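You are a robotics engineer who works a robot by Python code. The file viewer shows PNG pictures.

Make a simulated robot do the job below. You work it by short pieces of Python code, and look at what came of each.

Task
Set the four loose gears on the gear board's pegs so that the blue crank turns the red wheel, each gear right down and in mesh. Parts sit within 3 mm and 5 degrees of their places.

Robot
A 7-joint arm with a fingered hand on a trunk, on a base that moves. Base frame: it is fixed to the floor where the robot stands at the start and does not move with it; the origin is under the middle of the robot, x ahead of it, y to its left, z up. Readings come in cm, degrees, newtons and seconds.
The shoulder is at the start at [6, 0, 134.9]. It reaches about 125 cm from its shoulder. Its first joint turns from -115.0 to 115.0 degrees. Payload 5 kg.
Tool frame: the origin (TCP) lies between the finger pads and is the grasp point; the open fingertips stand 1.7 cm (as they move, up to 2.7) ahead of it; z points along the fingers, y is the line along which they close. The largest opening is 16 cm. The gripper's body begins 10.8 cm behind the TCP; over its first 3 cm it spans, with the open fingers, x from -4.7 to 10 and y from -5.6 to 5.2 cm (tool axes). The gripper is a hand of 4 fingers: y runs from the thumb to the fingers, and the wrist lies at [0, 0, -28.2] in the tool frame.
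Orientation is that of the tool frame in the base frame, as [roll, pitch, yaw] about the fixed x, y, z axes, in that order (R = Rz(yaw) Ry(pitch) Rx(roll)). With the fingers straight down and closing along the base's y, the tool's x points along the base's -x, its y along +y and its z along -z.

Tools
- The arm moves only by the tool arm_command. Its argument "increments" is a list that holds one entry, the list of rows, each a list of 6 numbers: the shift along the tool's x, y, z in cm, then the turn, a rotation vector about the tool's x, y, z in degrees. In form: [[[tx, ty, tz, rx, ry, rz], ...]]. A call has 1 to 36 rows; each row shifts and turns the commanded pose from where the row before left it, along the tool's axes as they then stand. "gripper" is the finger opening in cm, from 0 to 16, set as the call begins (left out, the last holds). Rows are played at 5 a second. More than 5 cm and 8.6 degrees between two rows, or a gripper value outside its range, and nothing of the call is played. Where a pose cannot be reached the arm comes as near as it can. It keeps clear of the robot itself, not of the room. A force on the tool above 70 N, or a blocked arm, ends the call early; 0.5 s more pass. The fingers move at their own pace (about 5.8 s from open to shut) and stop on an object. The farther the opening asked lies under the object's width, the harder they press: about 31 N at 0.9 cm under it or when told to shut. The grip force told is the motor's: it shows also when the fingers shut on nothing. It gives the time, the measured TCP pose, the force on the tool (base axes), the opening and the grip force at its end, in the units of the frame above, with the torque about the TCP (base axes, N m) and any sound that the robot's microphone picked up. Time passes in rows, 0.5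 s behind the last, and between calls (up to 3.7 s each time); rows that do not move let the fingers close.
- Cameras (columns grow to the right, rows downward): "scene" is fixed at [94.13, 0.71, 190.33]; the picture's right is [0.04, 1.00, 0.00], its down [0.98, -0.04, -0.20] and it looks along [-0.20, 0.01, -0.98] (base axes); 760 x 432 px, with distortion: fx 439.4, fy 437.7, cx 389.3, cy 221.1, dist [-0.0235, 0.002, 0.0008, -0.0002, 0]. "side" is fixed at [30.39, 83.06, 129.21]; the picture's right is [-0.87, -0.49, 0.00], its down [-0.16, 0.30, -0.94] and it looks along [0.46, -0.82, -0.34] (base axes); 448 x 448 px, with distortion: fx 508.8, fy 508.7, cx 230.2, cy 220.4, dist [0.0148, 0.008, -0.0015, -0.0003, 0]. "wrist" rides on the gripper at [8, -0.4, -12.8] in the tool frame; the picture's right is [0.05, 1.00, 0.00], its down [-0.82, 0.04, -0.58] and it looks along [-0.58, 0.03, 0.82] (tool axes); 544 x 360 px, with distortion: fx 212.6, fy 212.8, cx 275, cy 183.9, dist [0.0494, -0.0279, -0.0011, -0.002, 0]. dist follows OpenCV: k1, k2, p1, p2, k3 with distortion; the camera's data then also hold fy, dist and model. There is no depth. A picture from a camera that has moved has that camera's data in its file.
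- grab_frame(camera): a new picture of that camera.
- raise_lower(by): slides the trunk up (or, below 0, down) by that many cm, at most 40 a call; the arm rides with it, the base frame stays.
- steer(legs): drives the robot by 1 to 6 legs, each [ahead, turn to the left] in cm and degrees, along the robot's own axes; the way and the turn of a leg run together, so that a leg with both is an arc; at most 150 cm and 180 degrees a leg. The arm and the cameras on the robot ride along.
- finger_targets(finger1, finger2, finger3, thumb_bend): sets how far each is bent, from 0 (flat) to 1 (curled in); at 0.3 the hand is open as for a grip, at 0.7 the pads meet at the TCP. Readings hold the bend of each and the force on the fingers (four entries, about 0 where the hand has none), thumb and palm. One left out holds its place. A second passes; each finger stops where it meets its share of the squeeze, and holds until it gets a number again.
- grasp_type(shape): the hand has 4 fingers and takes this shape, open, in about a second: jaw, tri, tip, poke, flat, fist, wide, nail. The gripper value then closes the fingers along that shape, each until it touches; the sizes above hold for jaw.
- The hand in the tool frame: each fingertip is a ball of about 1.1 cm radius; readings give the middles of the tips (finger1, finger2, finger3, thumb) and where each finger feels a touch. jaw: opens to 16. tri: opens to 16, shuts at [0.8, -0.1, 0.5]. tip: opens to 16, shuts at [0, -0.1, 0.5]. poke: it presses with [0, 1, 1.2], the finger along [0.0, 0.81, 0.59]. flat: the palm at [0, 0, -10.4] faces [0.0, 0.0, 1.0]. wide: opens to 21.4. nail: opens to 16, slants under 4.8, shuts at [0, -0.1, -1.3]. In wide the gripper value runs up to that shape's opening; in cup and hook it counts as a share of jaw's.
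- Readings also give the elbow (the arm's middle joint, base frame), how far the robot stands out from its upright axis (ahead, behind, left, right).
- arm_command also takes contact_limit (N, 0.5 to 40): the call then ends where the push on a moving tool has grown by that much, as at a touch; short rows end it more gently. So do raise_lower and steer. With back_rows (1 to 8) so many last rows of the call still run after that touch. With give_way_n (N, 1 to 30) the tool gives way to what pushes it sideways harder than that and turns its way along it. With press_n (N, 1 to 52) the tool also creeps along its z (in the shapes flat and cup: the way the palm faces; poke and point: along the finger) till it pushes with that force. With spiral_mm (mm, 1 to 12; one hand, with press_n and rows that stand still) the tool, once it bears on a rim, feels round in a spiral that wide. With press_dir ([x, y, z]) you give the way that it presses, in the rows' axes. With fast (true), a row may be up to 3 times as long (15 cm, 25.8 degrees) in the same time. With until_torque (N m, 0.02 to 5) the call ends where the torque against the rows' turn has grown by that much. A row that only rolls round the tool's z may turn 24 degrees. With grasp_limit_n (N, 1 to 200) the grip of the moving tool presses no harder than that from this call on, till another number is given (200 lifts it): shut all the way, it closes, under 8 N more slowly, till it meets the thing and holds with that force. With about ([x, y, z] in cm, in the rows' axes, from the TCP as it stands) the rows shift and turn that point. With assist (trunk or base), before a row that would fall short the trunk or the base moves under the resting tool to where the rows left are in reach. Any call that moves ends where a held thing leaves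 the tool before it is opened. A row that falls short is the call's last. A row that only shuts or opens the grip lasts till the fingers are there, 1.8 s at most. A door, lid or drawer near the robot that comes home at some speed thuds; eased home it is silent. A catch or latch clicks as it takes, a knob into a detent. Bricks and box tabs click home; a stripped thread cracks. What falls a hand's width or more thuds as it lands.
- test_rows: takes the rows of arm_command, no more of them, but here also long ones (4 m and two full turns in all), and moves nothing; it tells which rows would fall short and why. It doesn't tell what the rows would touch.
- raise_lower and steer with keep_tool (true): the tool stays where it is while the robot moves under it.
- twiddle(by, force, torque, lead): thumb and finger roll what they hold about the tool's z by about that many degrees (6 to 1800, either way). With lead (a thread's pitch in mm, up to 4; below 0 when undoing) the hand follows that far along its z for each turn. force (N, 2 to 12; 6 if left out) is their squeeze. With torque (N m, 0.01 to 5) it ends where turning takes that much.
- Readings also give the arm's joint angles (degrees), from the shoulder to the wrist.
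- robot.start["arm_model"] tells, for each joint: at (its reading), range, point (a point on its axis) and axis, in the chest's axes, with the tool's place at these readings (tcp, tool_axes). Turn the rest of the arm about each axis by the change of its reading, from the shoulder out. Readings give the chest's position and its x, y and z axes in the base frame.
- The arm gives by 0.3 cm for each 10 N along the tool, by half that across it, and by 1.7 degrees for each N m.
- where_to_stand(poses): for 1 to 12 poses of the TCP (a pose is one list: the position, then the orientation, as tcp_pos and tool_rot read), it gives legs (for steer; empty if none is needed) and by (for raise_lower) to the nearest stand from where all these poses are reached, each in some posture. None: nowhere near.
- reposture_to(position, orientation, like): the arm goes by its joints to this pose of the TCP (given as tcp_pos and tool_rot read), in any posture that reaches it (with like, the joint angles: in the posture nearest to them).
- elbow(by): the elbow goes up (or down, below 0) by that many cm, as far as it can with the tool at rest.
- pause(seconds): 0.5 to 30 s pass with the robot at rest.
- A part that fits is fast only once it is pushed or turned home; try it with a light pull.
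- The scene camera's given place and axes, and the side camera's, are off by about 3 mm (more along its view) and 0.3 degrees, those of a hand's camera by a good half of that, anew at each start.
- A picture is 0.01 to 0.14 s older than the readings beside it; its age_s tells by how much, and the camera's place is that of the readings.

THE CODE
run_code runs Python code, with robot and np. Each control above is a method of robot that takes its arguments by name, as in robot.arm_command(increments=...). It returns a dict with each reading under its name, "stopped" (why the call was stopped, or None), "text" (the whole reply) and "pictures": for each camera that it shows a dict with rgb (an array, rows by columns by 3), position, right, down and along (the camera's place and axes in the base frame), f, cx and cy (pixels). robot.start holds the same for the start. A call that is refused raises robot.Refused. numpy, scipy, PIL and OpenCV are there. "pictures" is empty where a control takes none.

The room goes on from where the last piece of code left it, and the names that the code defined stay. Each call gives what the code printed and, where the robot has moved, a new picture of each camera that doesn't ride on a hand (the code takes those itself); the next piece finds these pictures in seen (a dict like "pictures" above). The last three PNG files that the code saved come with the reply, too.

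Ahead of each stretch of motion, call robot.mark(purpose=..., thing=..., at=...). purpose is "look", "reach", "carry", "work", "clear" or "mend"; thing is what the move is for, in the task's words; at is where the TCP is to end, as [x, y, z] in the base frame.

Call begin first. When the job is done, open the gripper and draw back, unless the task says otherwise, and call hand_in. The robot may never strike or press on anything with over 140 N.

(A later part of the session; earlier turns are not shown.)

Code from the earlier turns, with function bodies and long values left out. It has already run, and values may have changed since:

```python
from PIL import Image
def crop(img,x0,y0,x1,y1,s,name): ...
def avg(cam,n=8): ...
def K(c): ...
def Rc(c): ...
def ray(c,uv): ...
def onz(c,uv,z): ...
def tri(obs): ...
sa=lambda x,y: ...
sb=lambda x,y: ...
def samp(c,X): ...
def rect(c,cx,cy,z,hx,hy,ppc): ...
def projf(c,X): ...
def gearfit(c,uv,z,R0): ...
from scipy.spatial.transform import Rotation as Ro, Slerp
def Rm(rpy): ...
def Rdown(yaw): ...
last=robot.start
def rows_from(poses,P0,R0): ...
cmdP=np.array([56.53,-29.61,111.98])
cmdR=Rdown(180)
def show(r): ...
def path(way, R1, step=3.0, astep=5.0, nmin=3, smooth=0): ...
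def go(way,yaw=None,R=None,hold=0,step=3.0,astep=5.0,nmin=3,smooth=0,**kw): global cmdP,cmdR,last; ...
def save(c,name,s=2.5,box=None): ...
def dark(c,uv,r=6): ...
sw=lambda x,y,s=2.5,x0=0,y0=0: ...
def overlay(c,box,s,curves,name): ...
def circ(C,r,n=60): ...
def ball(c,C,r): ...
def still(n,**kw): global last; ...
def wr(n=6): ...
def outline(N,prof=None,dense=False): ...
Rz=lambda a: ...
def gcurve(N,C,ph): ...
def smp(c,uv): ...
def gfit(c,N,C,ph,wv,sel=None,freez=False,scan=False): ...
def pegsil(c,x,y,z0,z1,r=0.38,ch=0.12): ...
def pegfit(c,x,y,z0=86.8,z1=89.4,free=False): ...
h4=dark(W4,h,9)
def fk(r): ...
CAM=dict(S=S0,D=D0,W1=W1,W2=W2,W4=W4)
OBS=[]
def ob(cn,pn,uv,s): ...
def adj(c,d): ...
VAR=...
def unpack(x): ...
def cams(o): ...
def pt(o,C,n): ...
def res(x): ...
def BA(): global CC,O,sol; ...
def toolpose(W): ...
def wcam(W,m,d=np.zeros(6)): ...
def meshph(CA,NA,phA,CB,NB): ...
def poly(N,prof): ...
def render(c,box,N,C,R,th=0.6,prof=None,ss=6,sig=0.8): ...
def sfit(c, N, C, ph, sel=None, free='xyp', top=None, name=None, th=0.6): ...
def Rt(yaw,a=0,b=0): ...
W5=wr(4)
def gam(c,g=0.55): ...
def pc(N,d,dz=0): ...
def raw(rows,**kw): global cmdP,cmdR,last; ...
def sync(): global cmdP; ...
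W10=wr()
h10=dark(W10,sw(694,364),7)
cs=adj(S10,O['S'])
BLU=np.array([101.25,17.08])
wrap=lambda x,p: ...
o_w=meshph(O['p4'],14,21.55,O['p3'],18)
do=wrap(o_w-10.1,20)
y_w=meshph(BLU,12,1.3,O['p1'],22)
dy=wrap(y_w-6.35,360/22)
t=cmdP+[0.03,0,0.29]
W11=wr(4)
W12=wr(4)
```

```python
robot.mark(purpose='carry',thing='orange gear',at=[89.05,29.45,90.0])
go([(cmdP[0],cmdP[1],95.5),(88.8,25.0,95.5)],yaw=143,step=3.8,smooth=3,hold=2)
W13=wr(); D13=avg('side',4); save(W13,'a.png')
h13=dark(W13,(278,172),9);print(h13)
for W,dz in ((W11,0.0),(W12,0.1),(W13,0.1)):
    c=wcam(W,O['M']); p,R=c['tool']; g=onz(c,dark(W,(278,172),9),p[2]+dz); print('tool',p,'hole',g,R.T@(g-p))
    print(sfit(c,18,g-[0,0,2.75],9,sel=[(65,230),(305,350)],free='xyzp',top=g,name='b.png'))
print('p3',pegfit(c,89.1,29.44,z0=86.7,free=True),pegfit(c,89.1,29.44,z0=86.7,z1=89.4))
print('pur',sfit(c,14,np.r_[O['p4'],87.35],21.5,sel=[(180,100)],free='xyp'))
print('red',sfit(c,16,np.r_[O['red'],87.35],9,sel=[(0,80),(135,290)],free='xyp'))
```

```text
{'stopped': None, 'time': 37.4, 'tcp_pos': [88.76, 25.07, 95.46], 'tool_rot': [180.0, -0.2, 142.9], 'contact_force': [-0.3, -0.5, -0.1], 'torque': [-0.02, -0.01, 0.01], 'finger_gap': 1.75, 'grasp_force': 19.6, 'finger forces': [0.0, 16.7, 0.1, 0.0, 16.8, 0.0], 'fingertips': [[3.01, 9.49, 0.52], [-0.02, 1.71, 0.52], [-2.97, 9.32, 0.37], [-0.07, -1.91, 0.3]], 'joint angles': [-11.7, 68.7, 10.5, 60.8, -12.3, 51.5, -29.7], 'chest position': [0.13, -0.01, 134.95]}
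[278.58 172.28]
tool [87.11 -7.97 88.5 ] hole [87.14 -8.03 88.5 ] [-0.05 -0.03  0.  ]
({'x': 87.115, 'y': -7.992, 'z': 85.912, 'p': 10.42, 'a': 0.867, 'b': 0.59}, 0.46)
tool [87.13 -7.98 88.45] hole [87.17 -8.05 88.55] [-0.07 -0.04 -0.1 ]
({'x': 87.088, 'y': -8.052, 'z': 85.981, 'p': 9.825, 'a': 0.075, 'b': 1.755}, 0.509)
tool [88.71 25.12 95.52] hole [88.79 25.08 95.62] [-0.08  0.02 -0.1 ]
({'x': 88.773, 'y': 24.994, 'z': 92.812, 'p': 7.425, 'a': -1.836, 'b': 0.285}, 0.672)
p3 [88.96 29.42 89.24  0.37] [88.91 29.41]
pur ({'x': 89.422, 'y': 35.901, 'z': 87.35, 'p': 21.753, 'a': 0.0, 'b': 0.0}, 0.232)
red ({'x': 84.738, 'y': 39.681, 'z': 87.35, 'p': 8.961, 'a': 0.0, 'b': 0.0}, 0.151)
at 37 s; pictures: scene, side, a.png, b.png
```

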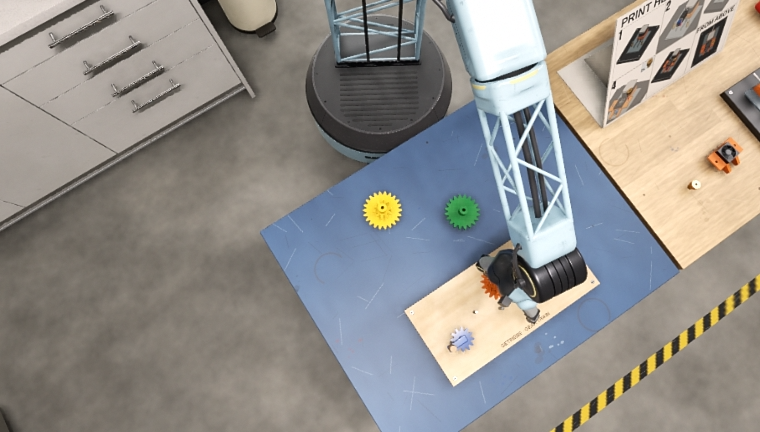

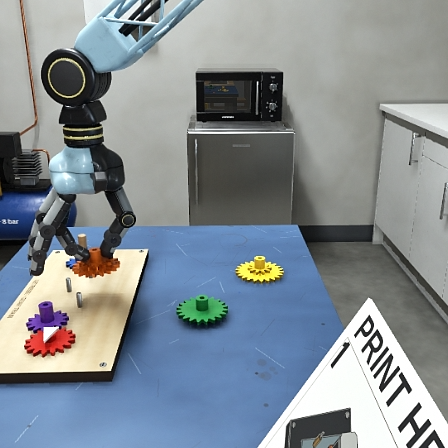

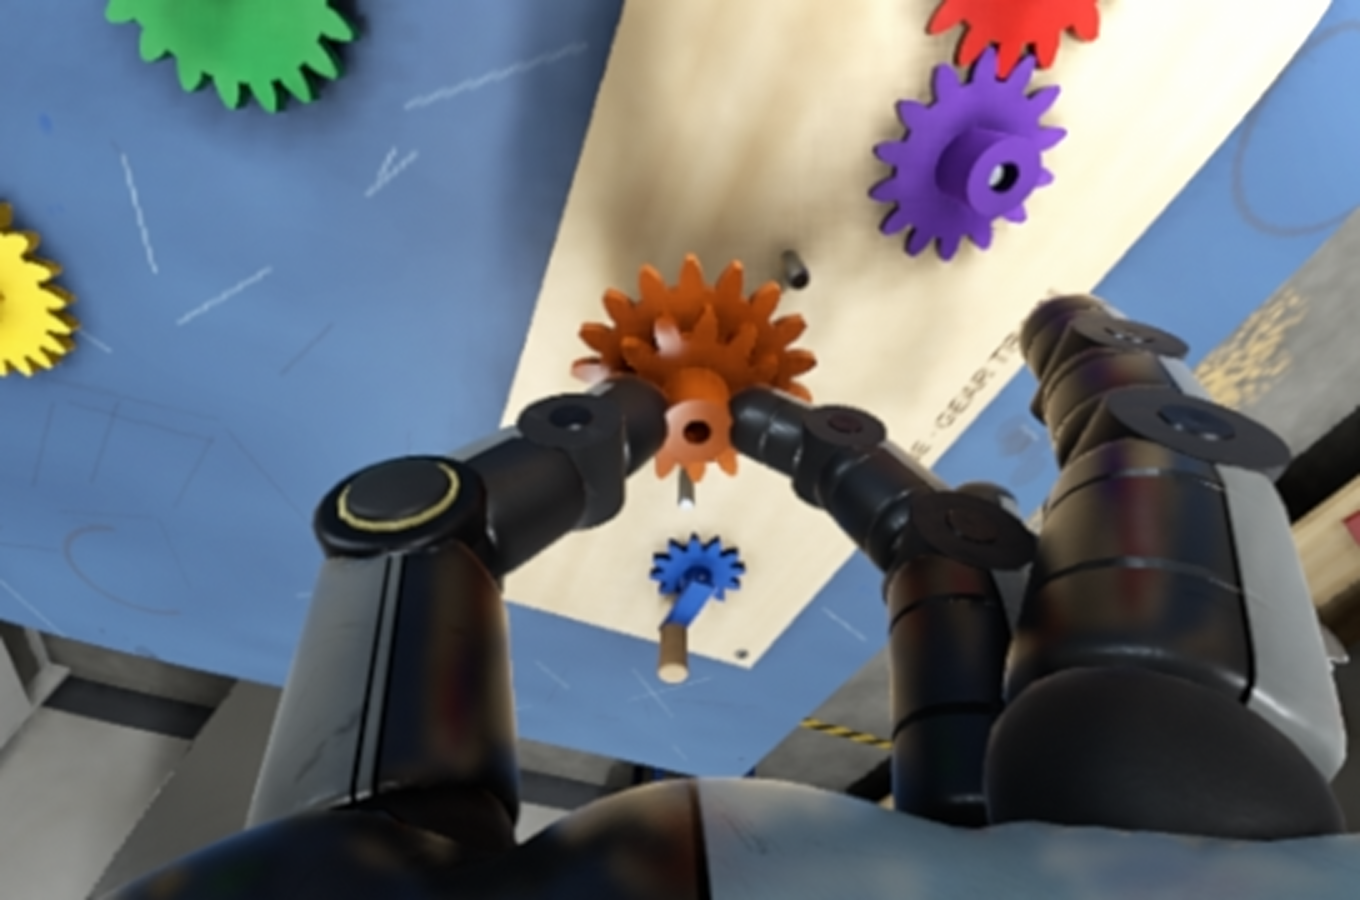

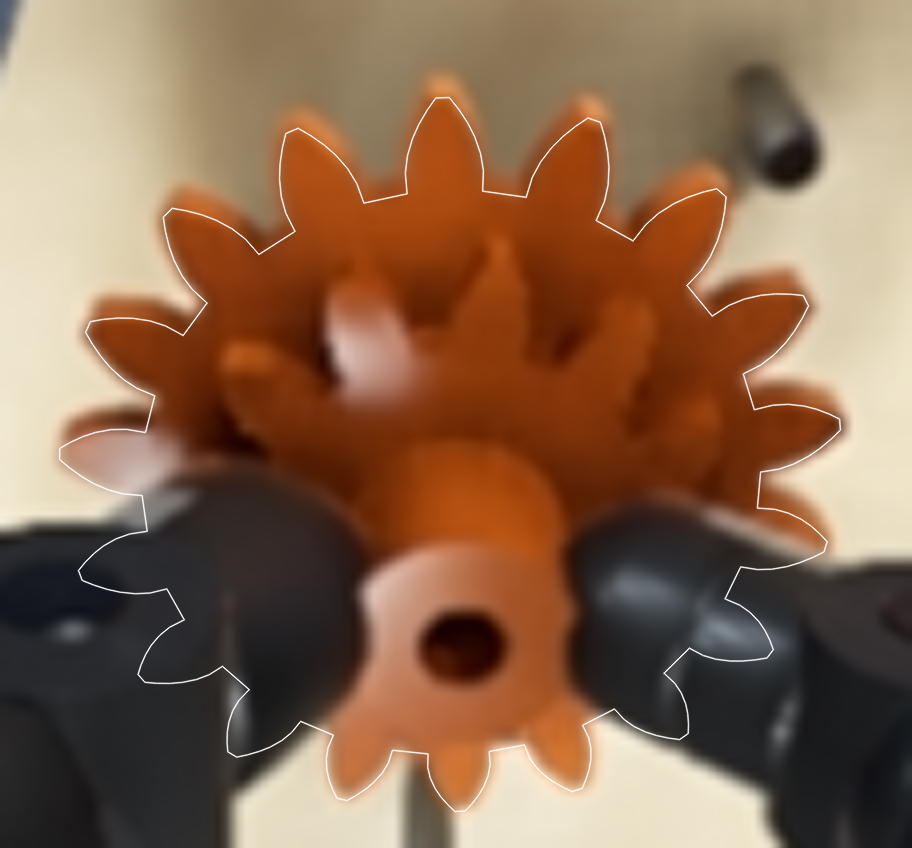

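```python
OBS=[o for o in OBS if o[1] not in('tip','red')]; VAR.pop('tip')
for k,W in dict(W5=W5,W10=W10,W13=W13).items(): CAM[k]=W; VAR[k]=np.zeros(6)
_pt=pt
def pt(o,C,n):
    if n[0]=='X': return o[n]
    if n in('red','blu'): return np.r_[o[n],o['z'][1]+.65]
    return _pt(o,C,n)
def pegob(cn,c,k,s=.3):
    v=pegfit(c,*O[k],z0=86.75,free=True); print(cn,k,v); ob(cn,k+'b',projf(c,np.array([v[0],v[1],86.75]))[0],s); ob(cn,k+'t',projf(c,v[:3])[0],s)
def gob(cn,c,n,N,C,ph,sel,s=.3):
    d=sfit(c,N,C,ph,sel=sel,free='xyp')[0]; print(cn,n,d); ob(cn,n,projf(c,np.array([d['x'],d['y'],d['z']]))[0],s); return d
c13=wcam(W13,O['M']);c5=wcam(W5,O['M'])
pegob('W13',c13,'p3')
ob('W5','p3t',sw(41,482,5,190,40),.5); ob('W5','p3b',sw(82,423,5,190,40),.5); ob('W5','held5',dark(W5,h4,9),.15)
RC=np.r_[O['red'],87.4]
gob('S',CC['S'],'red',16,RC,8.5,[(135,100)],.2);gob('W4',CC['W4'],'red',16,RC,8.3,[(130,80)]);gob('W5',c5,'red',16,RC,8.3,[(130,290),(0,80)]);gob('W13',c13,'red',16,RC,9,[(260,20)],1.)
VAR['Xpur']=[89.45,35.9,87.35];VAR['Xph']=[89.5,35.8,90.1];VAR['Xo']=[88.8,25.1,95.6];VAR['blu']=[101.3,17.1]
gob('S',cs,'Xpur',14,VAR['Xpur'],21.6,[(180,100)],.2);gob('W13',c13,'Xpur',14,VAR['Xpur'],21.6,[(180,100)])
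ob('S','Xph',sw(1015,437,9,430,235),.4);ob('D','Xph',sw(409,401,9,0,260),.2);ob('W13','Xph',sw(1004,176),.5)
ob('W10','ora',h10,.2);ob('W10','s1',sw(1148,319),.5);ob('W10','c1',sw(1090,333),.6)
for k,uv in dict(knob=(673,673),c3=(752,667),s3=(741,653),p1t=(686,503)).items(): ob('W13',k,sw(*uv),.5)
gob('S',cs,'blu',12,(101.3,17.1,87.4),1.3,[(340,200)],.3);gob('W13',c13,'blu',12,(101.3,17.1,87.4),1.3,[(0,270)],.3)
hs=dark(D13,projf(CC['D'],np.array(VAR['Xo']))[0],2.5); print(hs,projf(CC['D'],np.array(VAR['Xo'])))
ob('W13','Xo',h13,.3); ob('D','Xo',hs,.3)
BA()
save(D13,'a.png',12,(50,230,140,320))
print(CC['W13']['tool'][0]-cmdP,Ro.from_matrix(CC['W13']['tool'][1]@cmdR.T).as_rotvec(degrees=True))
```

```text
W13 p3 [88.95 29.42 89.29  0.37]
S red {'x': 84.802, 'y': 39.635, 'z': 87.4, 'p': 8.442, 'a': 0.0, 'b': 0.0}
W4 red {'x': 84.811, 'y': 39.624, 'z': 87.4, 'p': 8.362, 'a': 0.0, 'b': 0.0}
W5 red {'x': 84.855, 'y': 39.584, 'z': 87.4, 'p': 8.239, 'a': 0.0, 'b': 0.0}
W13 red {'x': 84.727, 'y': 39.643, 'z': 87.4, 'p': 9.384, 'a': 0.0, 'b': 0.0}
S Xpur {'x': 89.452, 'y': 35.947, 'z': 87.35, 'p': 21.529, 'a': 0.0, 'b': 0.0}
W13 Xpur {'x': 89.422, 'y': 35.9, 'z': 87.35, 'p': 21.779, 'a': 0.0, 'b': 0.0}
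S blu {'x': 101.297, 'y': 17.057, 'z': 87.4, 'p': 1.49, 'a': 0.0, 'b': 0.0}
W13 blu {'x': 101.206, 'y': 16.993, 'z': 87.4, 'p': 1.028, 'a': 0.0, 'b': 0.0}
[ 94.03 249.24] [[ 94.74 249.18]]
S [ 0.2   0.12 -0.1   0.02 -0.07 -0.02] +- [0.32 0.27 0.16 0.15 0.18 0.09]
D [ 0.01  0.01  0.27 -0.02  0.25  0.02] +- [0.17 0.14 0.17 0.08 0.11 0.1 ]
M [ 0.01 -0.24 -0.03 -0.   -0.38  0.08] +- [0.07 0.05 0.08 0.11 0.16 0.1 ]
W1 [-0.01  0.03  0.    0.03  0.   -0.  ] +- [0.03 0.04 0.03 0.1  0.09 0.08]
W2 [-0.01 -0.02 -0.01  0.   -0.   -0.  ] +- [0.03 0.03 0.04 0.1  0.1  0.1 ]
W4 [-0.01 -0.02 -0.01 -0.02 -0.03  0.01] +- [0.03 0.03 0.04 0.09 0.1  0.08]
z [88.49 86.82 89.4 ] +- [0.1 0.1 0.1]
ora [87.1  -8.06] +- [0.06 0.06]
pur [80.5  8.5] +- [0.06 0.05]
yel [70.02 -0.01] +- [0.06 0.06]
gre [71.29 19.33] +- [0.06 0.05]
c1 [94.32  4.25] +- [0.08 0.06]
c2 [72.68 40.2 ] +- [0.09 0.08]
c3 [111.54  14.54] +- [0.11 0.09]
s1 [94.8   5.97] +- [0.07 0.06]
s2 [74.49 39.76] +- [0.09 0.08]
s3 [109.72  14.93] +- [0.1  0.08]
knob [102.86  14.3   91.79] +- [0.1  0.07 0.12]
red [84.8 39.6] +- [0.07 0.05]
held [-0.13  0.02 -0.53] +- [0.07 0.04 0.12]
p1 [95.22 20.37] +- [0.08 0.06]
p2 [94.63 26.33] +- [0.08 0.06]
p3 [89.04 29.44] +- [0.07 0.05]
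p4 [89.49 35.83] +- [0.07 0.05]
W5 [-0.02  0.01  0.    0.    0.01  0.01] +- [0.04 0.03 0.04 0.1  0.1  0.1 ]
W10 [ 0.01  0.   -0.   -0.01  0.   -0.01] +- [0.04 0.03 0.04 0.1  0.1  0.09]
W13 [ 0.09 -0.    0.02 -0.01 -0.04 -0.03] +- [0.05 0.03 0.04 0.09 0.1  0.09]
Xpur [89.43 35.83 87.67] +- [0.08 0.07 0.19]
Xph [89.47 35.88 90.22] +- [0.08 0.05 0.11]
Xo [88.91 25.09 95.59] +- [0.09 0.07 0.13]
blu [101.27  17.01] +- [0.09 0.07]
[('S', 'c1', array([-0.68, -1.88])), ('W1', 'p1t', array([0.42, 2.  ])), ('W4', 'p4t', array([-0.81, -1.87])), ('S', 'Xph', array([ 1.68, -0.36]))] 0.5426702221606866
[0.   0.12 0.03] [ 0.1   0.11 -0.11]
at 37 s; pictures: a.png
```

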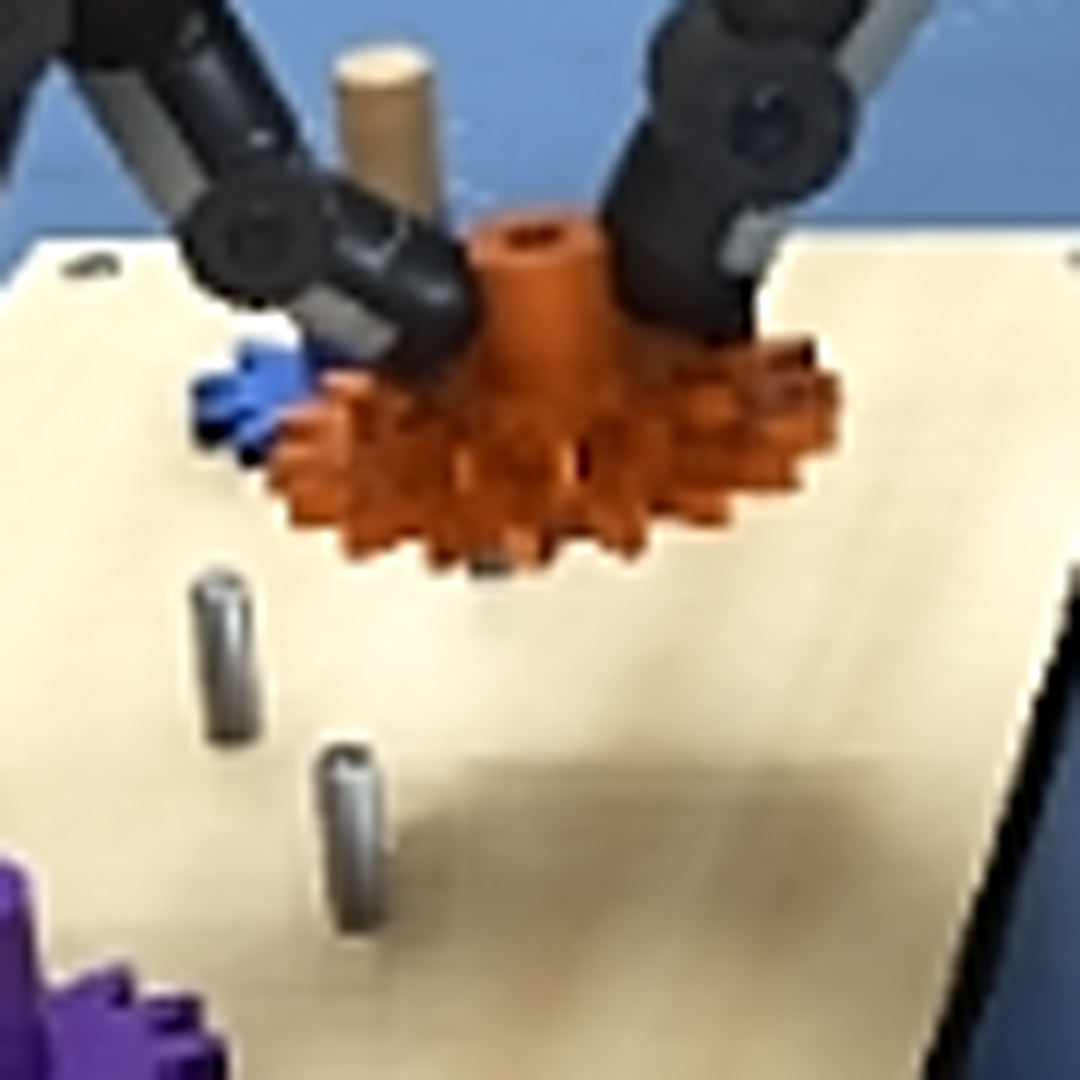

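```python
o_w=meshph((89.47,35.87),14,21.65,O['p3'],18); print(o_w)
yaw=143+wrap(o_w-7.4,20); tx,ty=88.93,29.37
robot.mark(purpose='carry',thing='orange gear',at=[tx,ty,90.0])
go([(tx,ty,95.0),(tx,ty,93.3)],R=Rt(yaw,1.8,-0.4),step=2,smooth=3)
go([(tx,ty,89.8)],step=0.45,contact_limit=3.5,hold=2); print(last.get('mean force'))
W14=wr(4)
save(gam(W14,.7),'b.png',6,(200,50,430,220)); save(avg('side',3),'c.png',9,(10,250,140,370))
print(dark(W14,h13,9))
```

```text
6.363432348478298
{'stopped': None, 'time': 38.7, 'tcp_pos': [88.82, 29.4, 93.23], 'tool_rot': [178.5, -0.8, 142.0], 'contact_force': [0.3, -0.5, -0.5], 'torque': [0.02, 0.0, 0.02], 'finger_gap': 1.75, 'grasp_force': 20.0, 'finger forces': [0.1, 16.8, 0.0, 0.0, 16.8, 0.0], 'fingertips': [[3.01, 9.49, 0.52], [-0.02, 1.71, 0.52], [-2.97, 9.32, 0.37], [-0.07, -1.91, 0.3]], 'joint angles': [-14.0, 72.0, 11.0, 56.8, -11.4, 51.2, -27.7], 'chest position': [0.13, -0.01, 134.95]}
time: 41.5
tcp_pos: [88.95, 29.49, 90.12]
tool_rot: [178.4, -0.7, 142.0]
contact_force: [-1.2, -0.1, 1.0]
torque: [-0.02, 0.03, -0.01]
finger_gap: 1.78
grasp_force: 19.9
shape: tip
bend: [0.27, 0.67, 0.27, 0.66]
finger forces: [0.0, 17.2, 0.0, 0.1, 17.8, 0.1]
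fingertips: [[3.01, 9.49, 0.52], [-0.02, 1.71, 0.52], [-2.97, 9.32, 0.37], [-0.07, -1.91, 0.3]]
touch: [-, [0.04, 1.04, 0.49], -, [0.07, -0.88, 0.27]]
joint angles: [-14.2, 74.7, 10.8, 55.3, -11.5, 50.0, -27.8]
elbow: [53.48, 12.98, 144.03]
joints allow a turn about the tool's z of: [230.0, -160.0]
trunk travel left (down, up): [-70.4, 28.6]
robot x, y, heading: [-0.06, 0.02, -0.0]
stands out: [98.7, 31.0, 40.4, 35.0]
chest position: [0.12, -0.01, 134.94]
chest axes: [[1.0, 0.0, -0.0001], [0.0, 1.0, -0.0002], [0.0001, 0.0002, 1.0]]
stopped in row 12: the force on the tool changed by as much as was asked; the commanded pose now lies on the row's line, as far along as the tool got
{'stopped': "stopped in row 12: the force on the tool changed by as much as was asked; the commanded pose now lies on the row's line, as far along as the tool got", 'time': 41.5, 'tcp_pos': [88.95, 29.49, 90.12], 'tool_rot': [178.4, -0.7, 142.0], 'contact_force': [-1.2, -0.1, 1.0], 'torque': [-0.02, 0.03, -0.01], 'finger_gap': 1.78, 'grasp_force': 19.9, 'finger forces': [0.0, 17.2, 0.0, 0.1, 17.8, 0.1], 'fingertips': [[3.01, 9.49, 0.52], [-0.02, 1.71, 0.52], [-2.97, 9.32, 0.37], [-0.07, -1.91, 0.3]], 'joint angles': [-14.2, 74.7, 10.8, 55.3, -11.5, 50.0, -27.8], 'chest position': [0.12, -0.01, 134.94]}
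None
[278.73 172.27]
at 42 s; pictures: scene, side, b.png, c.png
```

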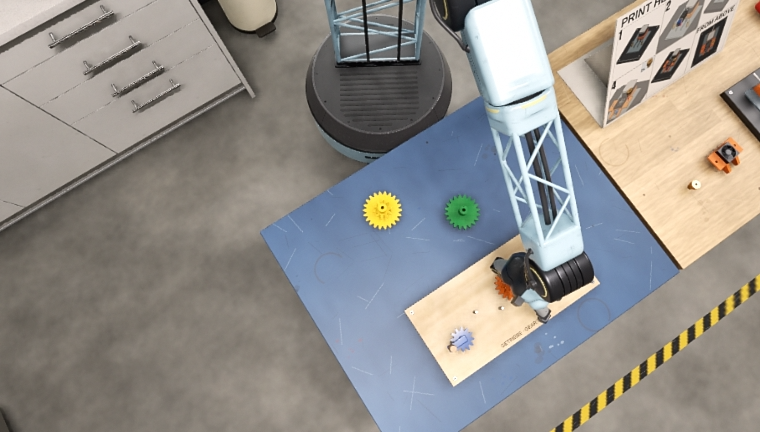

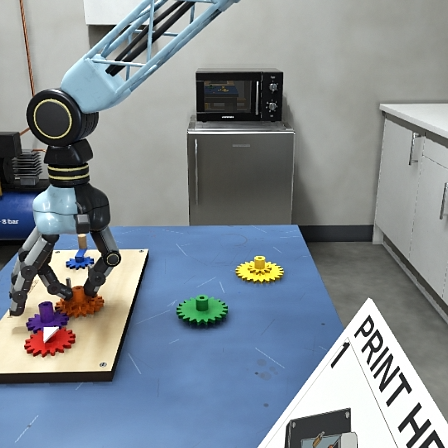

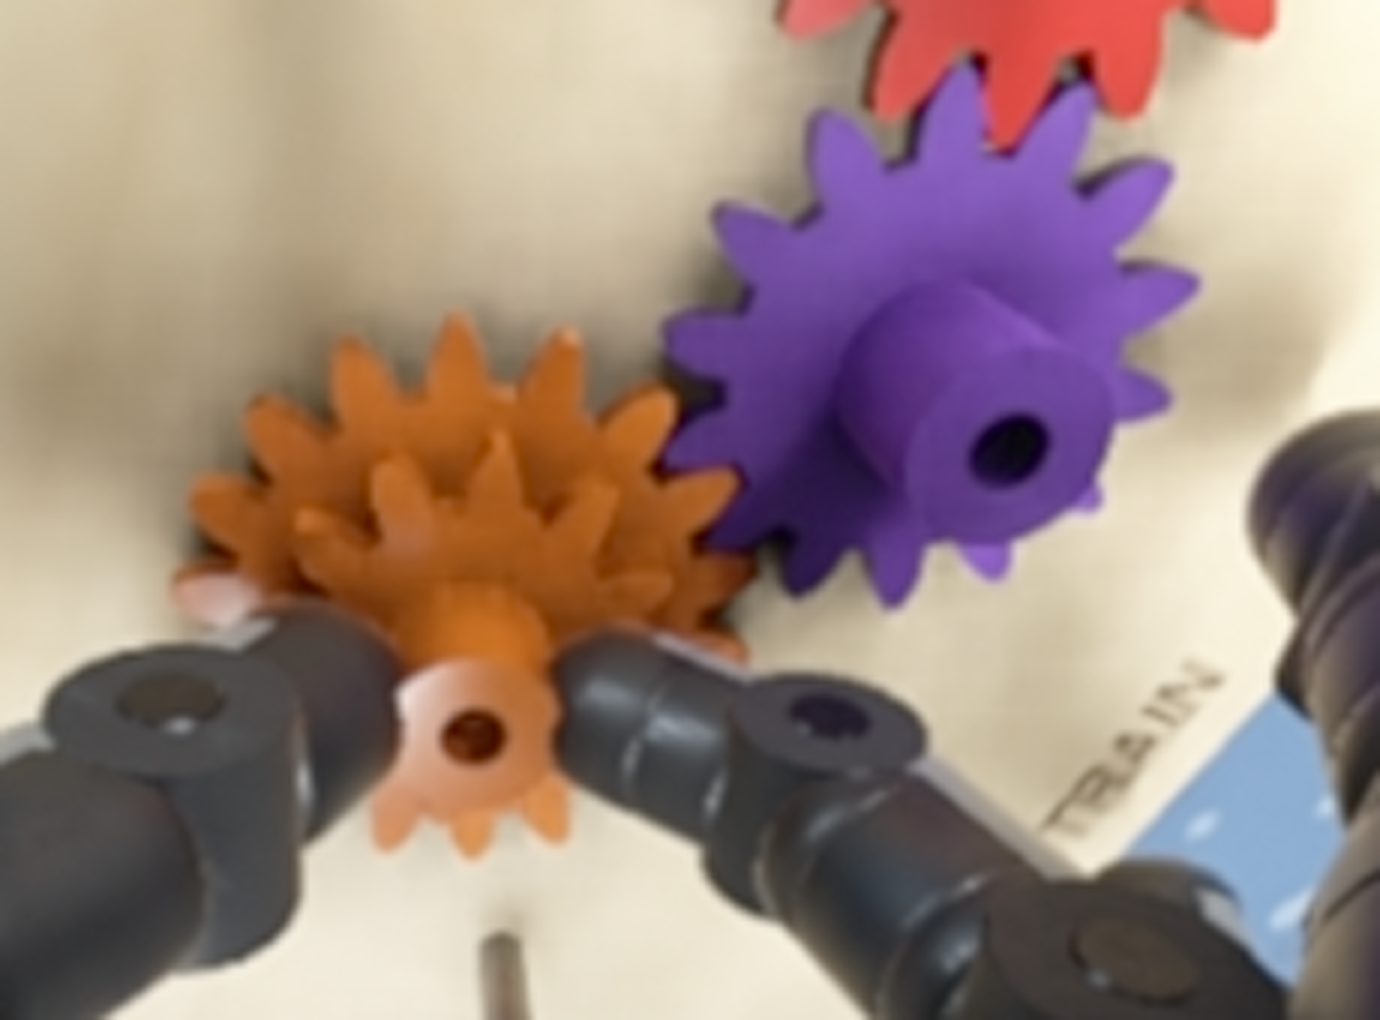

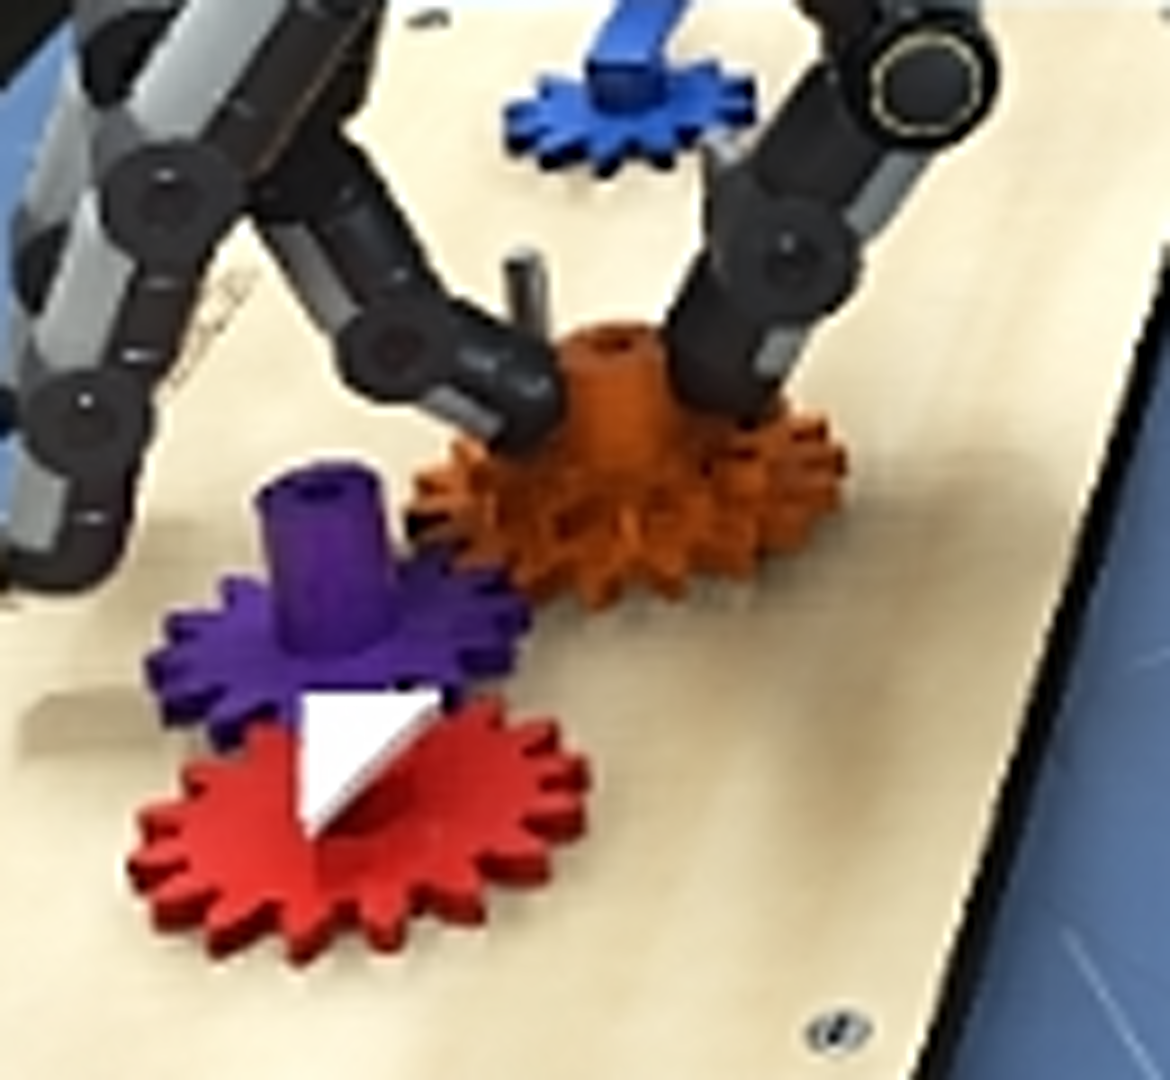

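```python
sync()
robot.mark(purpose='work',thing='orange gear',at=[88.93,29.37,90.0])
raw([[0]*6]*3,press_n=4.5)
assert last['tcp_pos'][2]<90.25
robot.mark(purpose='clear',thing='orange gear',at=[88.93,29.37,96])
sync(); go([cmdP+[0,0,0.15]],nmin=1,gripper=3.8,hold=4)
assert last['finger_gap']>2.8
sync()
robot.mark(purpose='reach',thing='yellow gear',at=[69.95,-0.03,88.47])
go([(cmdP[0],cmdP[1],96.5),(69.95,-0.03,96),(69.95,-0.03,92)],yaw=165,step=4,smooth=3,hold=2)
W15=wr(); S15=avg('scene',6); D15=avg('side',6); save(W15,'a.png',6,(190,60,370,200))
save(S15,'b.png',9,(430,235,590,370)); save(D15,'c.png',9,(0,260,120,380))
```

```text
sync [88.95 29.49 90.12] -> [88.89 29.38 90.09]
{'stopped': None, 'time': 42.3, 'tcp_pos': [88.94, 29.47, 90.1], 'tool_rot': [178.4, -0.7, 142.0], 'contact_force': [-1.4, -0.1, 4.6], 'torque': [-0.02, 0.02, -0.02], 'finger_gap': 1.78, 'grasp_force': 20.0, 'finger forces': [0.1, 17.7, 0.0, 0.0, 19.5, 0.0], 'fingertips': [[3.01, 9.49, 0.52], [-0.02, 1.71, 0.52], [-2.97, 9.32, 0.37], [-0.07, -1.91, 0.3]], 'joint angles': [-14.2, 74.8, 10.8, 55.2, -11.6, 49.9, -27.8], 'chest position': [0.08, -0.02, 134.95]}
[-0.67, 0.76, 2.66] ['chest position: [0.08, -0.02, 134.95]', 'chest axes: [[1.0, 0.0001, 0.0002], [-0.0001, 1.0, -0.0001], [-0.0002, 0.0001, 1.0]]']
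sync [88.89 29.38 90.1 ] -> [88.89 29.38 89.91]
{'stopped': None, 'time': 43.8, 'tcp_pos': [88.95, 29.27, 89.95], 'tool_rot': [178.4, -0.7, 142.0], 'contact_force': [0.1, 0.4, -0.2], 'torque': [0.0, -0.02, 0.0], 'finger_gap': 3.97, 'grasp_force': 0.0, 'finger forces': [0.0, 0.0, 0.0, 0.1, 0.0, 0.0], 'fingertips': [[3.06, 12.21, -1.2], [-0.06, 2.95, 0.51], [-2.98, 12.16, -1.15], [-0.03, -3.41, 0.41]], 'joint angles': [-14.2, 74.8, 10.8, 55.3, -11.5, 49.9, -27.8], 'chest position': [0.13, 0.0, 134.94]}
sync [88.89 29.38 90.06] -> [88.87 29.32 90.05]
{'stopped': None, 'time': 47.5, 'tcp_pos': [70.04, 0.0, 91.98], 'tool_rot': [179.8, 0.2, 164.8], 'contact_force': [0.0, -1.1, 0.7], 'torque': [-0.01, 0.0, 0.0], 'finger_gap': 3.72, 'grasp_force': 0.1, 'finger forces': [0.1, 0.1, 0.1, 0.0, 0.1, 0.0], 'fingertips': [[3.06, 12.21, -1.2], [0.01, 2.96, 0.74], [-2.97, 12.54, -1.6], [-0.07, -3.19, 0.4]], 'joint angles': [9.1, 54.0, 11.5, 104.7, -23.5, 23.4, -55.3], 'chest position': [0.11, -0.02, 134.95]}
at 48 s; pictures: scene, side, a.png, b.png, c.png
```

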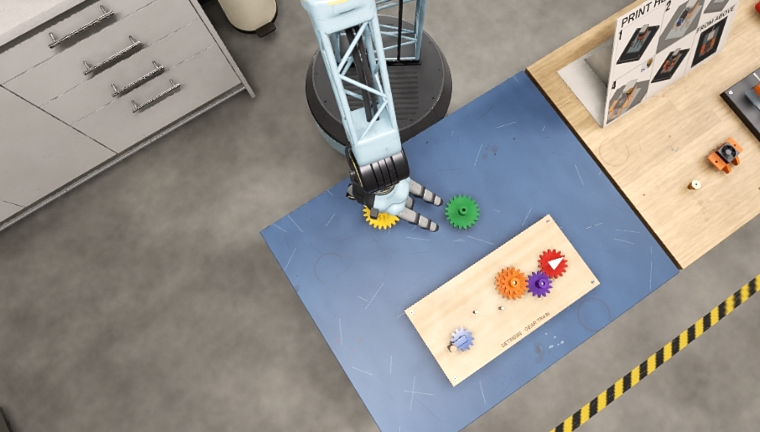

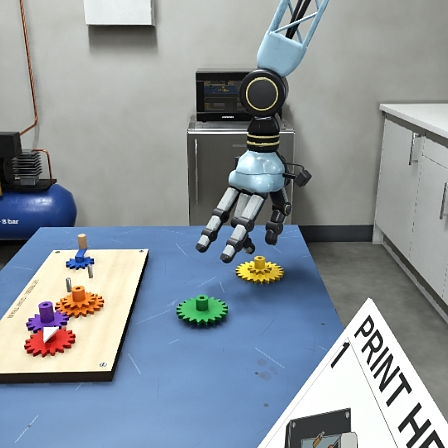

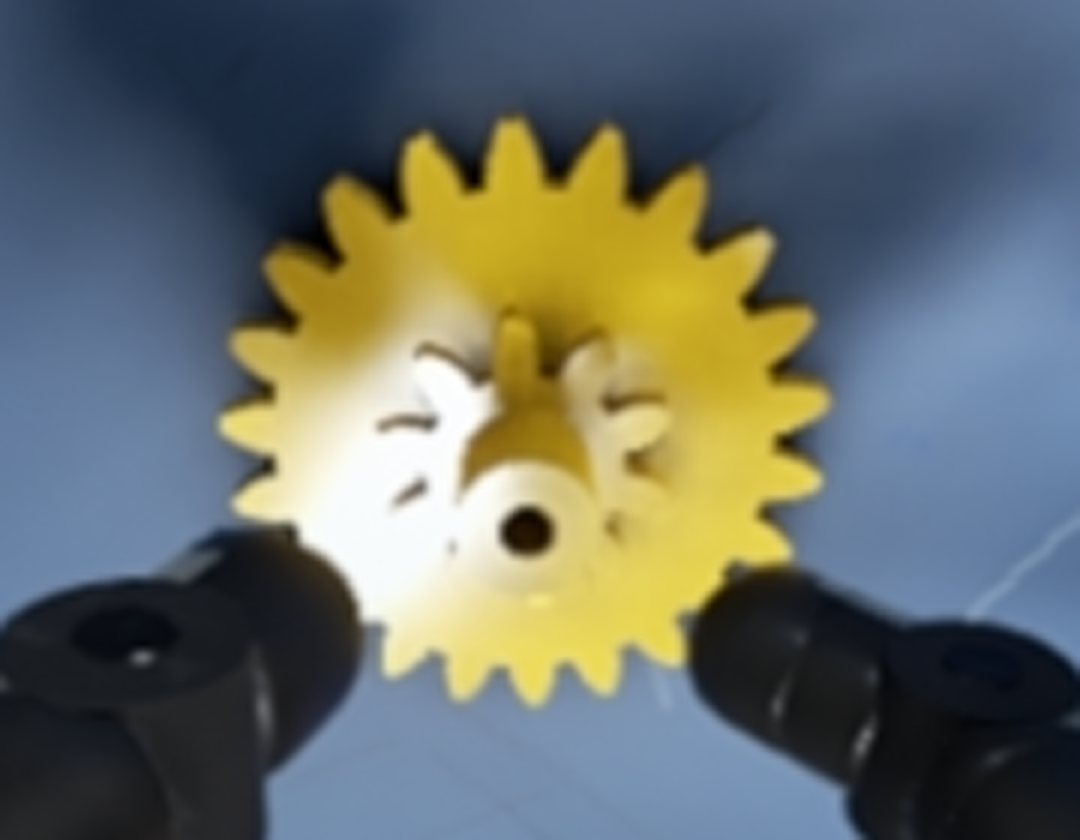

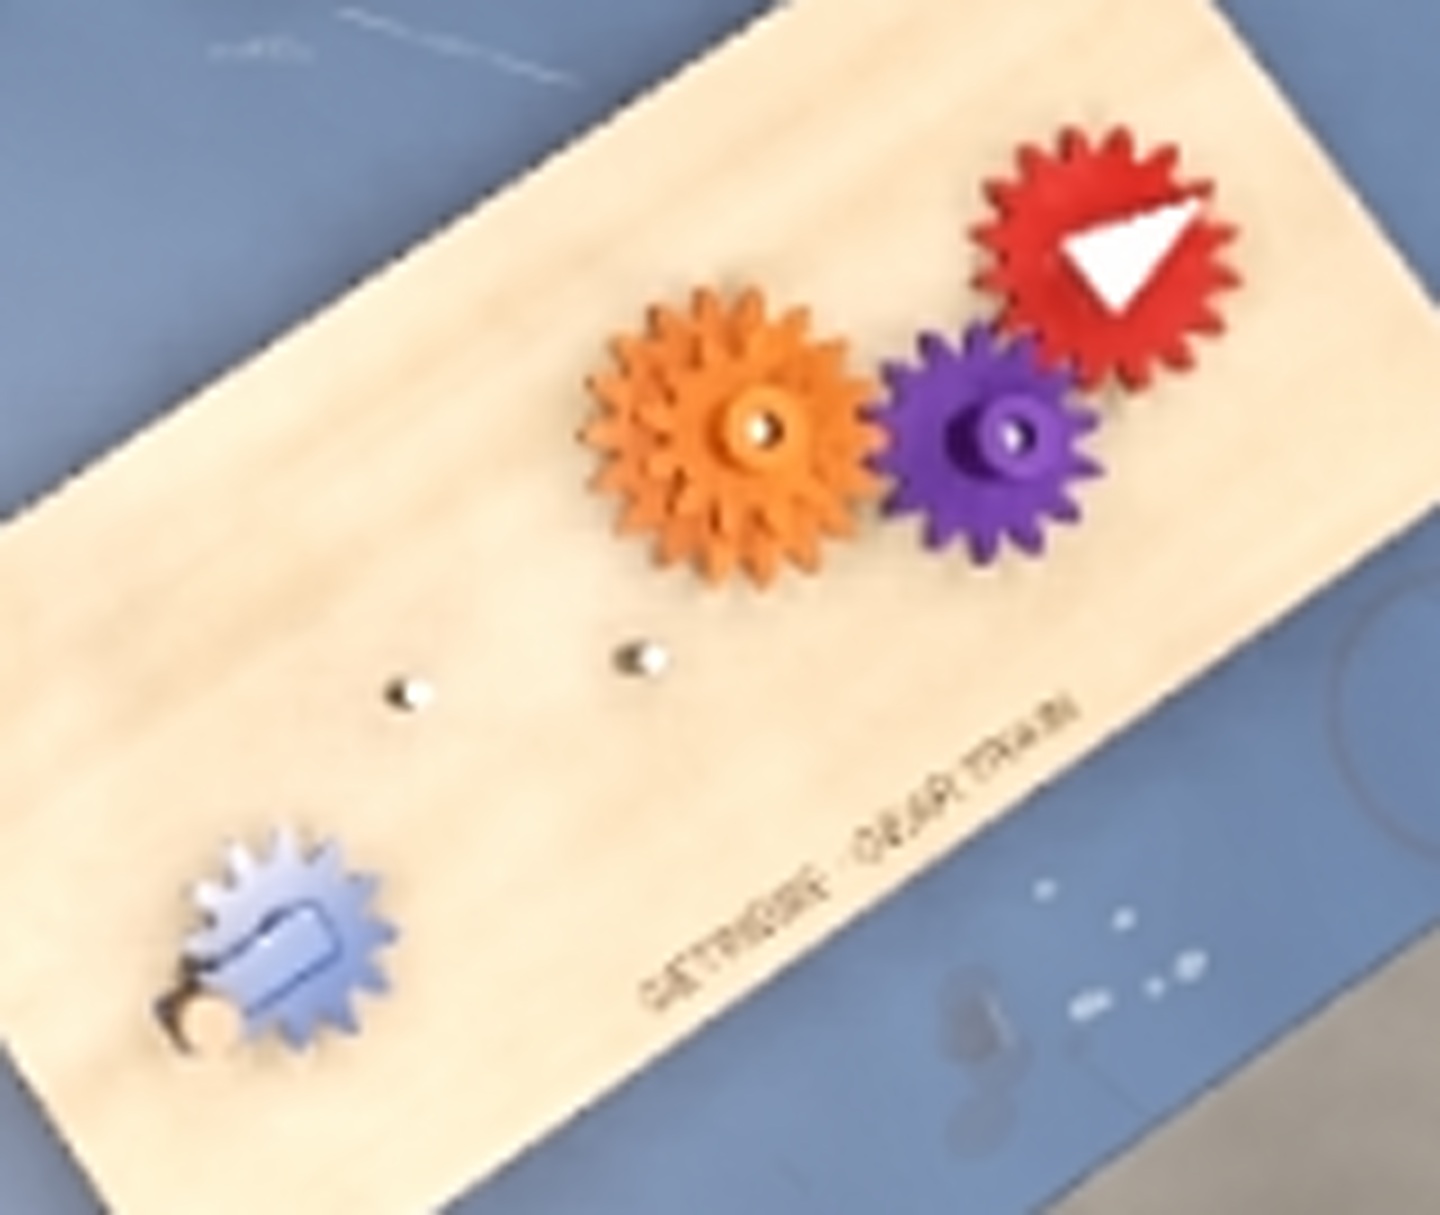

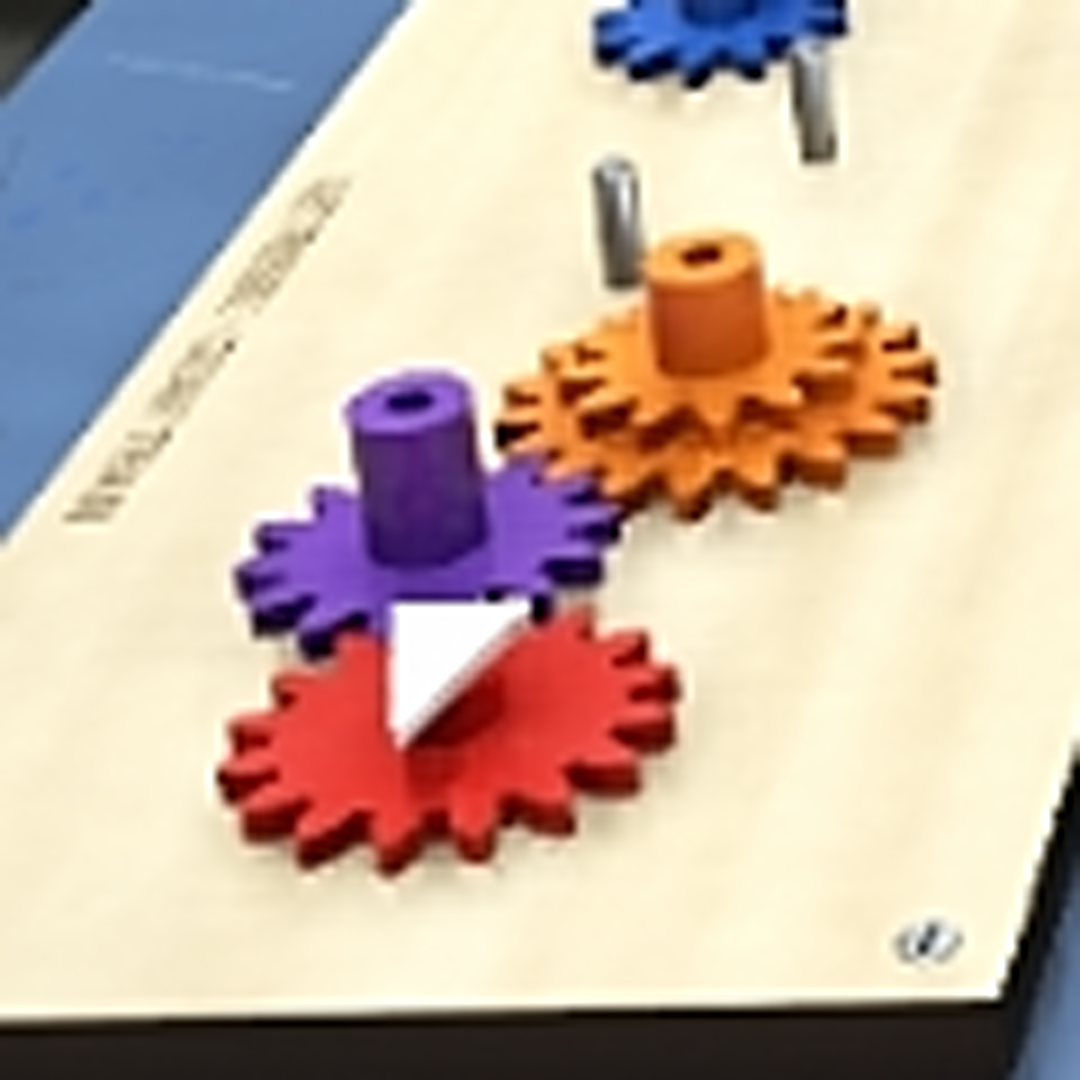

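```python
c=wcam(W15,O['M']); h15=dark(W15,sw(526,530,6,190,60),7); g=onz(c,h15,88.49); print('hole',g, c['tool'][0], cmdP)
yl=sfit(c,22,np.r_[g[:2],85.75],6.4,sel=[(60,270),(310,25)],free='xyzp')[0];print(yl)
for ph in (26,29.3): print(sfit(c,10,np.r_[g[:2],86.45],ph,sel=[(30,210)],free='xyp'),sfit(c,10,np.r_[g[:2],86.45],ph,sel=[(20,290)],free='xyp',name='a.png'))
Image.fromarray(rect(c,*g[:2],86.45,3,3,170)).save('b.png')
cs=adj(S15,O['S']); cd=adj(D15,O['D'])
print('ora S',sfit(cs,18,np.r_[O['p3'],87.5],6.4,sel=[(130,45)]))
print('ora up D',sfit(cd,12,np.r_[O['p3'],88.2],16.4,sel=[(20,260)]))
c14=wcam(W14,O['M']); print('ora W14',sfit(c14,18,np.r_[O['p3'],87.5],6.4,sel=[(110,230),(305,350)]))
print('ora hub',tri([(cs,sw(766,431,9,430,235)),(cd,sw(702,255,9,0,260))]),tri([(cs,sw(1015,437,9,430,235)),(cd,sw(409,401,9,0,260))]))
d=sfit(CC['W1'],22,np.r_[O['yel'],85.75],6.4,sel=[(290,70)])[0];print(d); print(sfit(CC['W1'],10,(d['x'],d['y'],86.45),29,sel=[(310,70)],free='p'),sfit(CC['W1'],10,(d['x'],d['y'],86.45),29,sel=[(310,70)],free='xyp'))
```

```text
hole [70.02  0.02 88.49] [70.01  0.02 92.06] [69.95 -0.03 92.  ]
{'x': 69.939, 'y': 0.029, 'z': 85.934, 'p': 6.395, 'a': 0.0, 'b': 0.0}
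({'x': 70.0, 'y': 0.001, 'z': 86.45, 'p': 28.995, 'a': 0.0, 'b': 0.0}, 0.998) ({'x': 70.016, 'y': 0.026, 'z': 86.45, 'p': 29.893, 'a': 0.0, 'b': 0.0}, 0.662)
({'x': 70.007, 'y': 0.004, 'z': 86.45, 'p': 29.172, 'a': 0.0, 'b': 0.0}, 0.997) ({'x': 70.022, 'y': 0.014, 'z': 86.45, 'p': 29.624, 'a': 0.0, 'b': 0.0}, 0.66)
ora S ({'x': 89.045, 'y': 29.384, 'z': 87.5, 'p': 6.674, 'a': 0.0, 'b': 0.0}, 0.146)
ora up D ({'x': 89.078, 'y': 29.439, 'z': 88.2, 'p': 16.934, 'a': 0.0, 'b': 0.0}, 1.992)
ora W14 ({'x': 88.913, 'y': 29.564, 'z': 87.5, 'p': 6.526, 'a': 0.0, 'b': 0.0}, 0.613)
ora hub (array([89.1 , 29.43, 90.22]), [array([-0.1, -0. ]), array([-0.1, -0. ])]) (array([89.53, 35.78, 90.16]), [array([0.2, 0.2]), array([0.3, 0. ])])
{'x': 70.067, 'y': -0.029, 'z': 85.75, 'p': 6.518, 'a': 0.0, 'b': 0.0}
({'x': 70.067, 'y': -0.029, 'z': 86.45, 'p': 30.875, 'a': 0.0, 'b': 0.0}, 0.296) ({'x': 70.019, 'y': 0.024, 'z': 86.45, 'p': 29.281, 'a': 0.0, 'b': 0.0}, 0.248)
at 48 s; pictures: a.png, b.png
```

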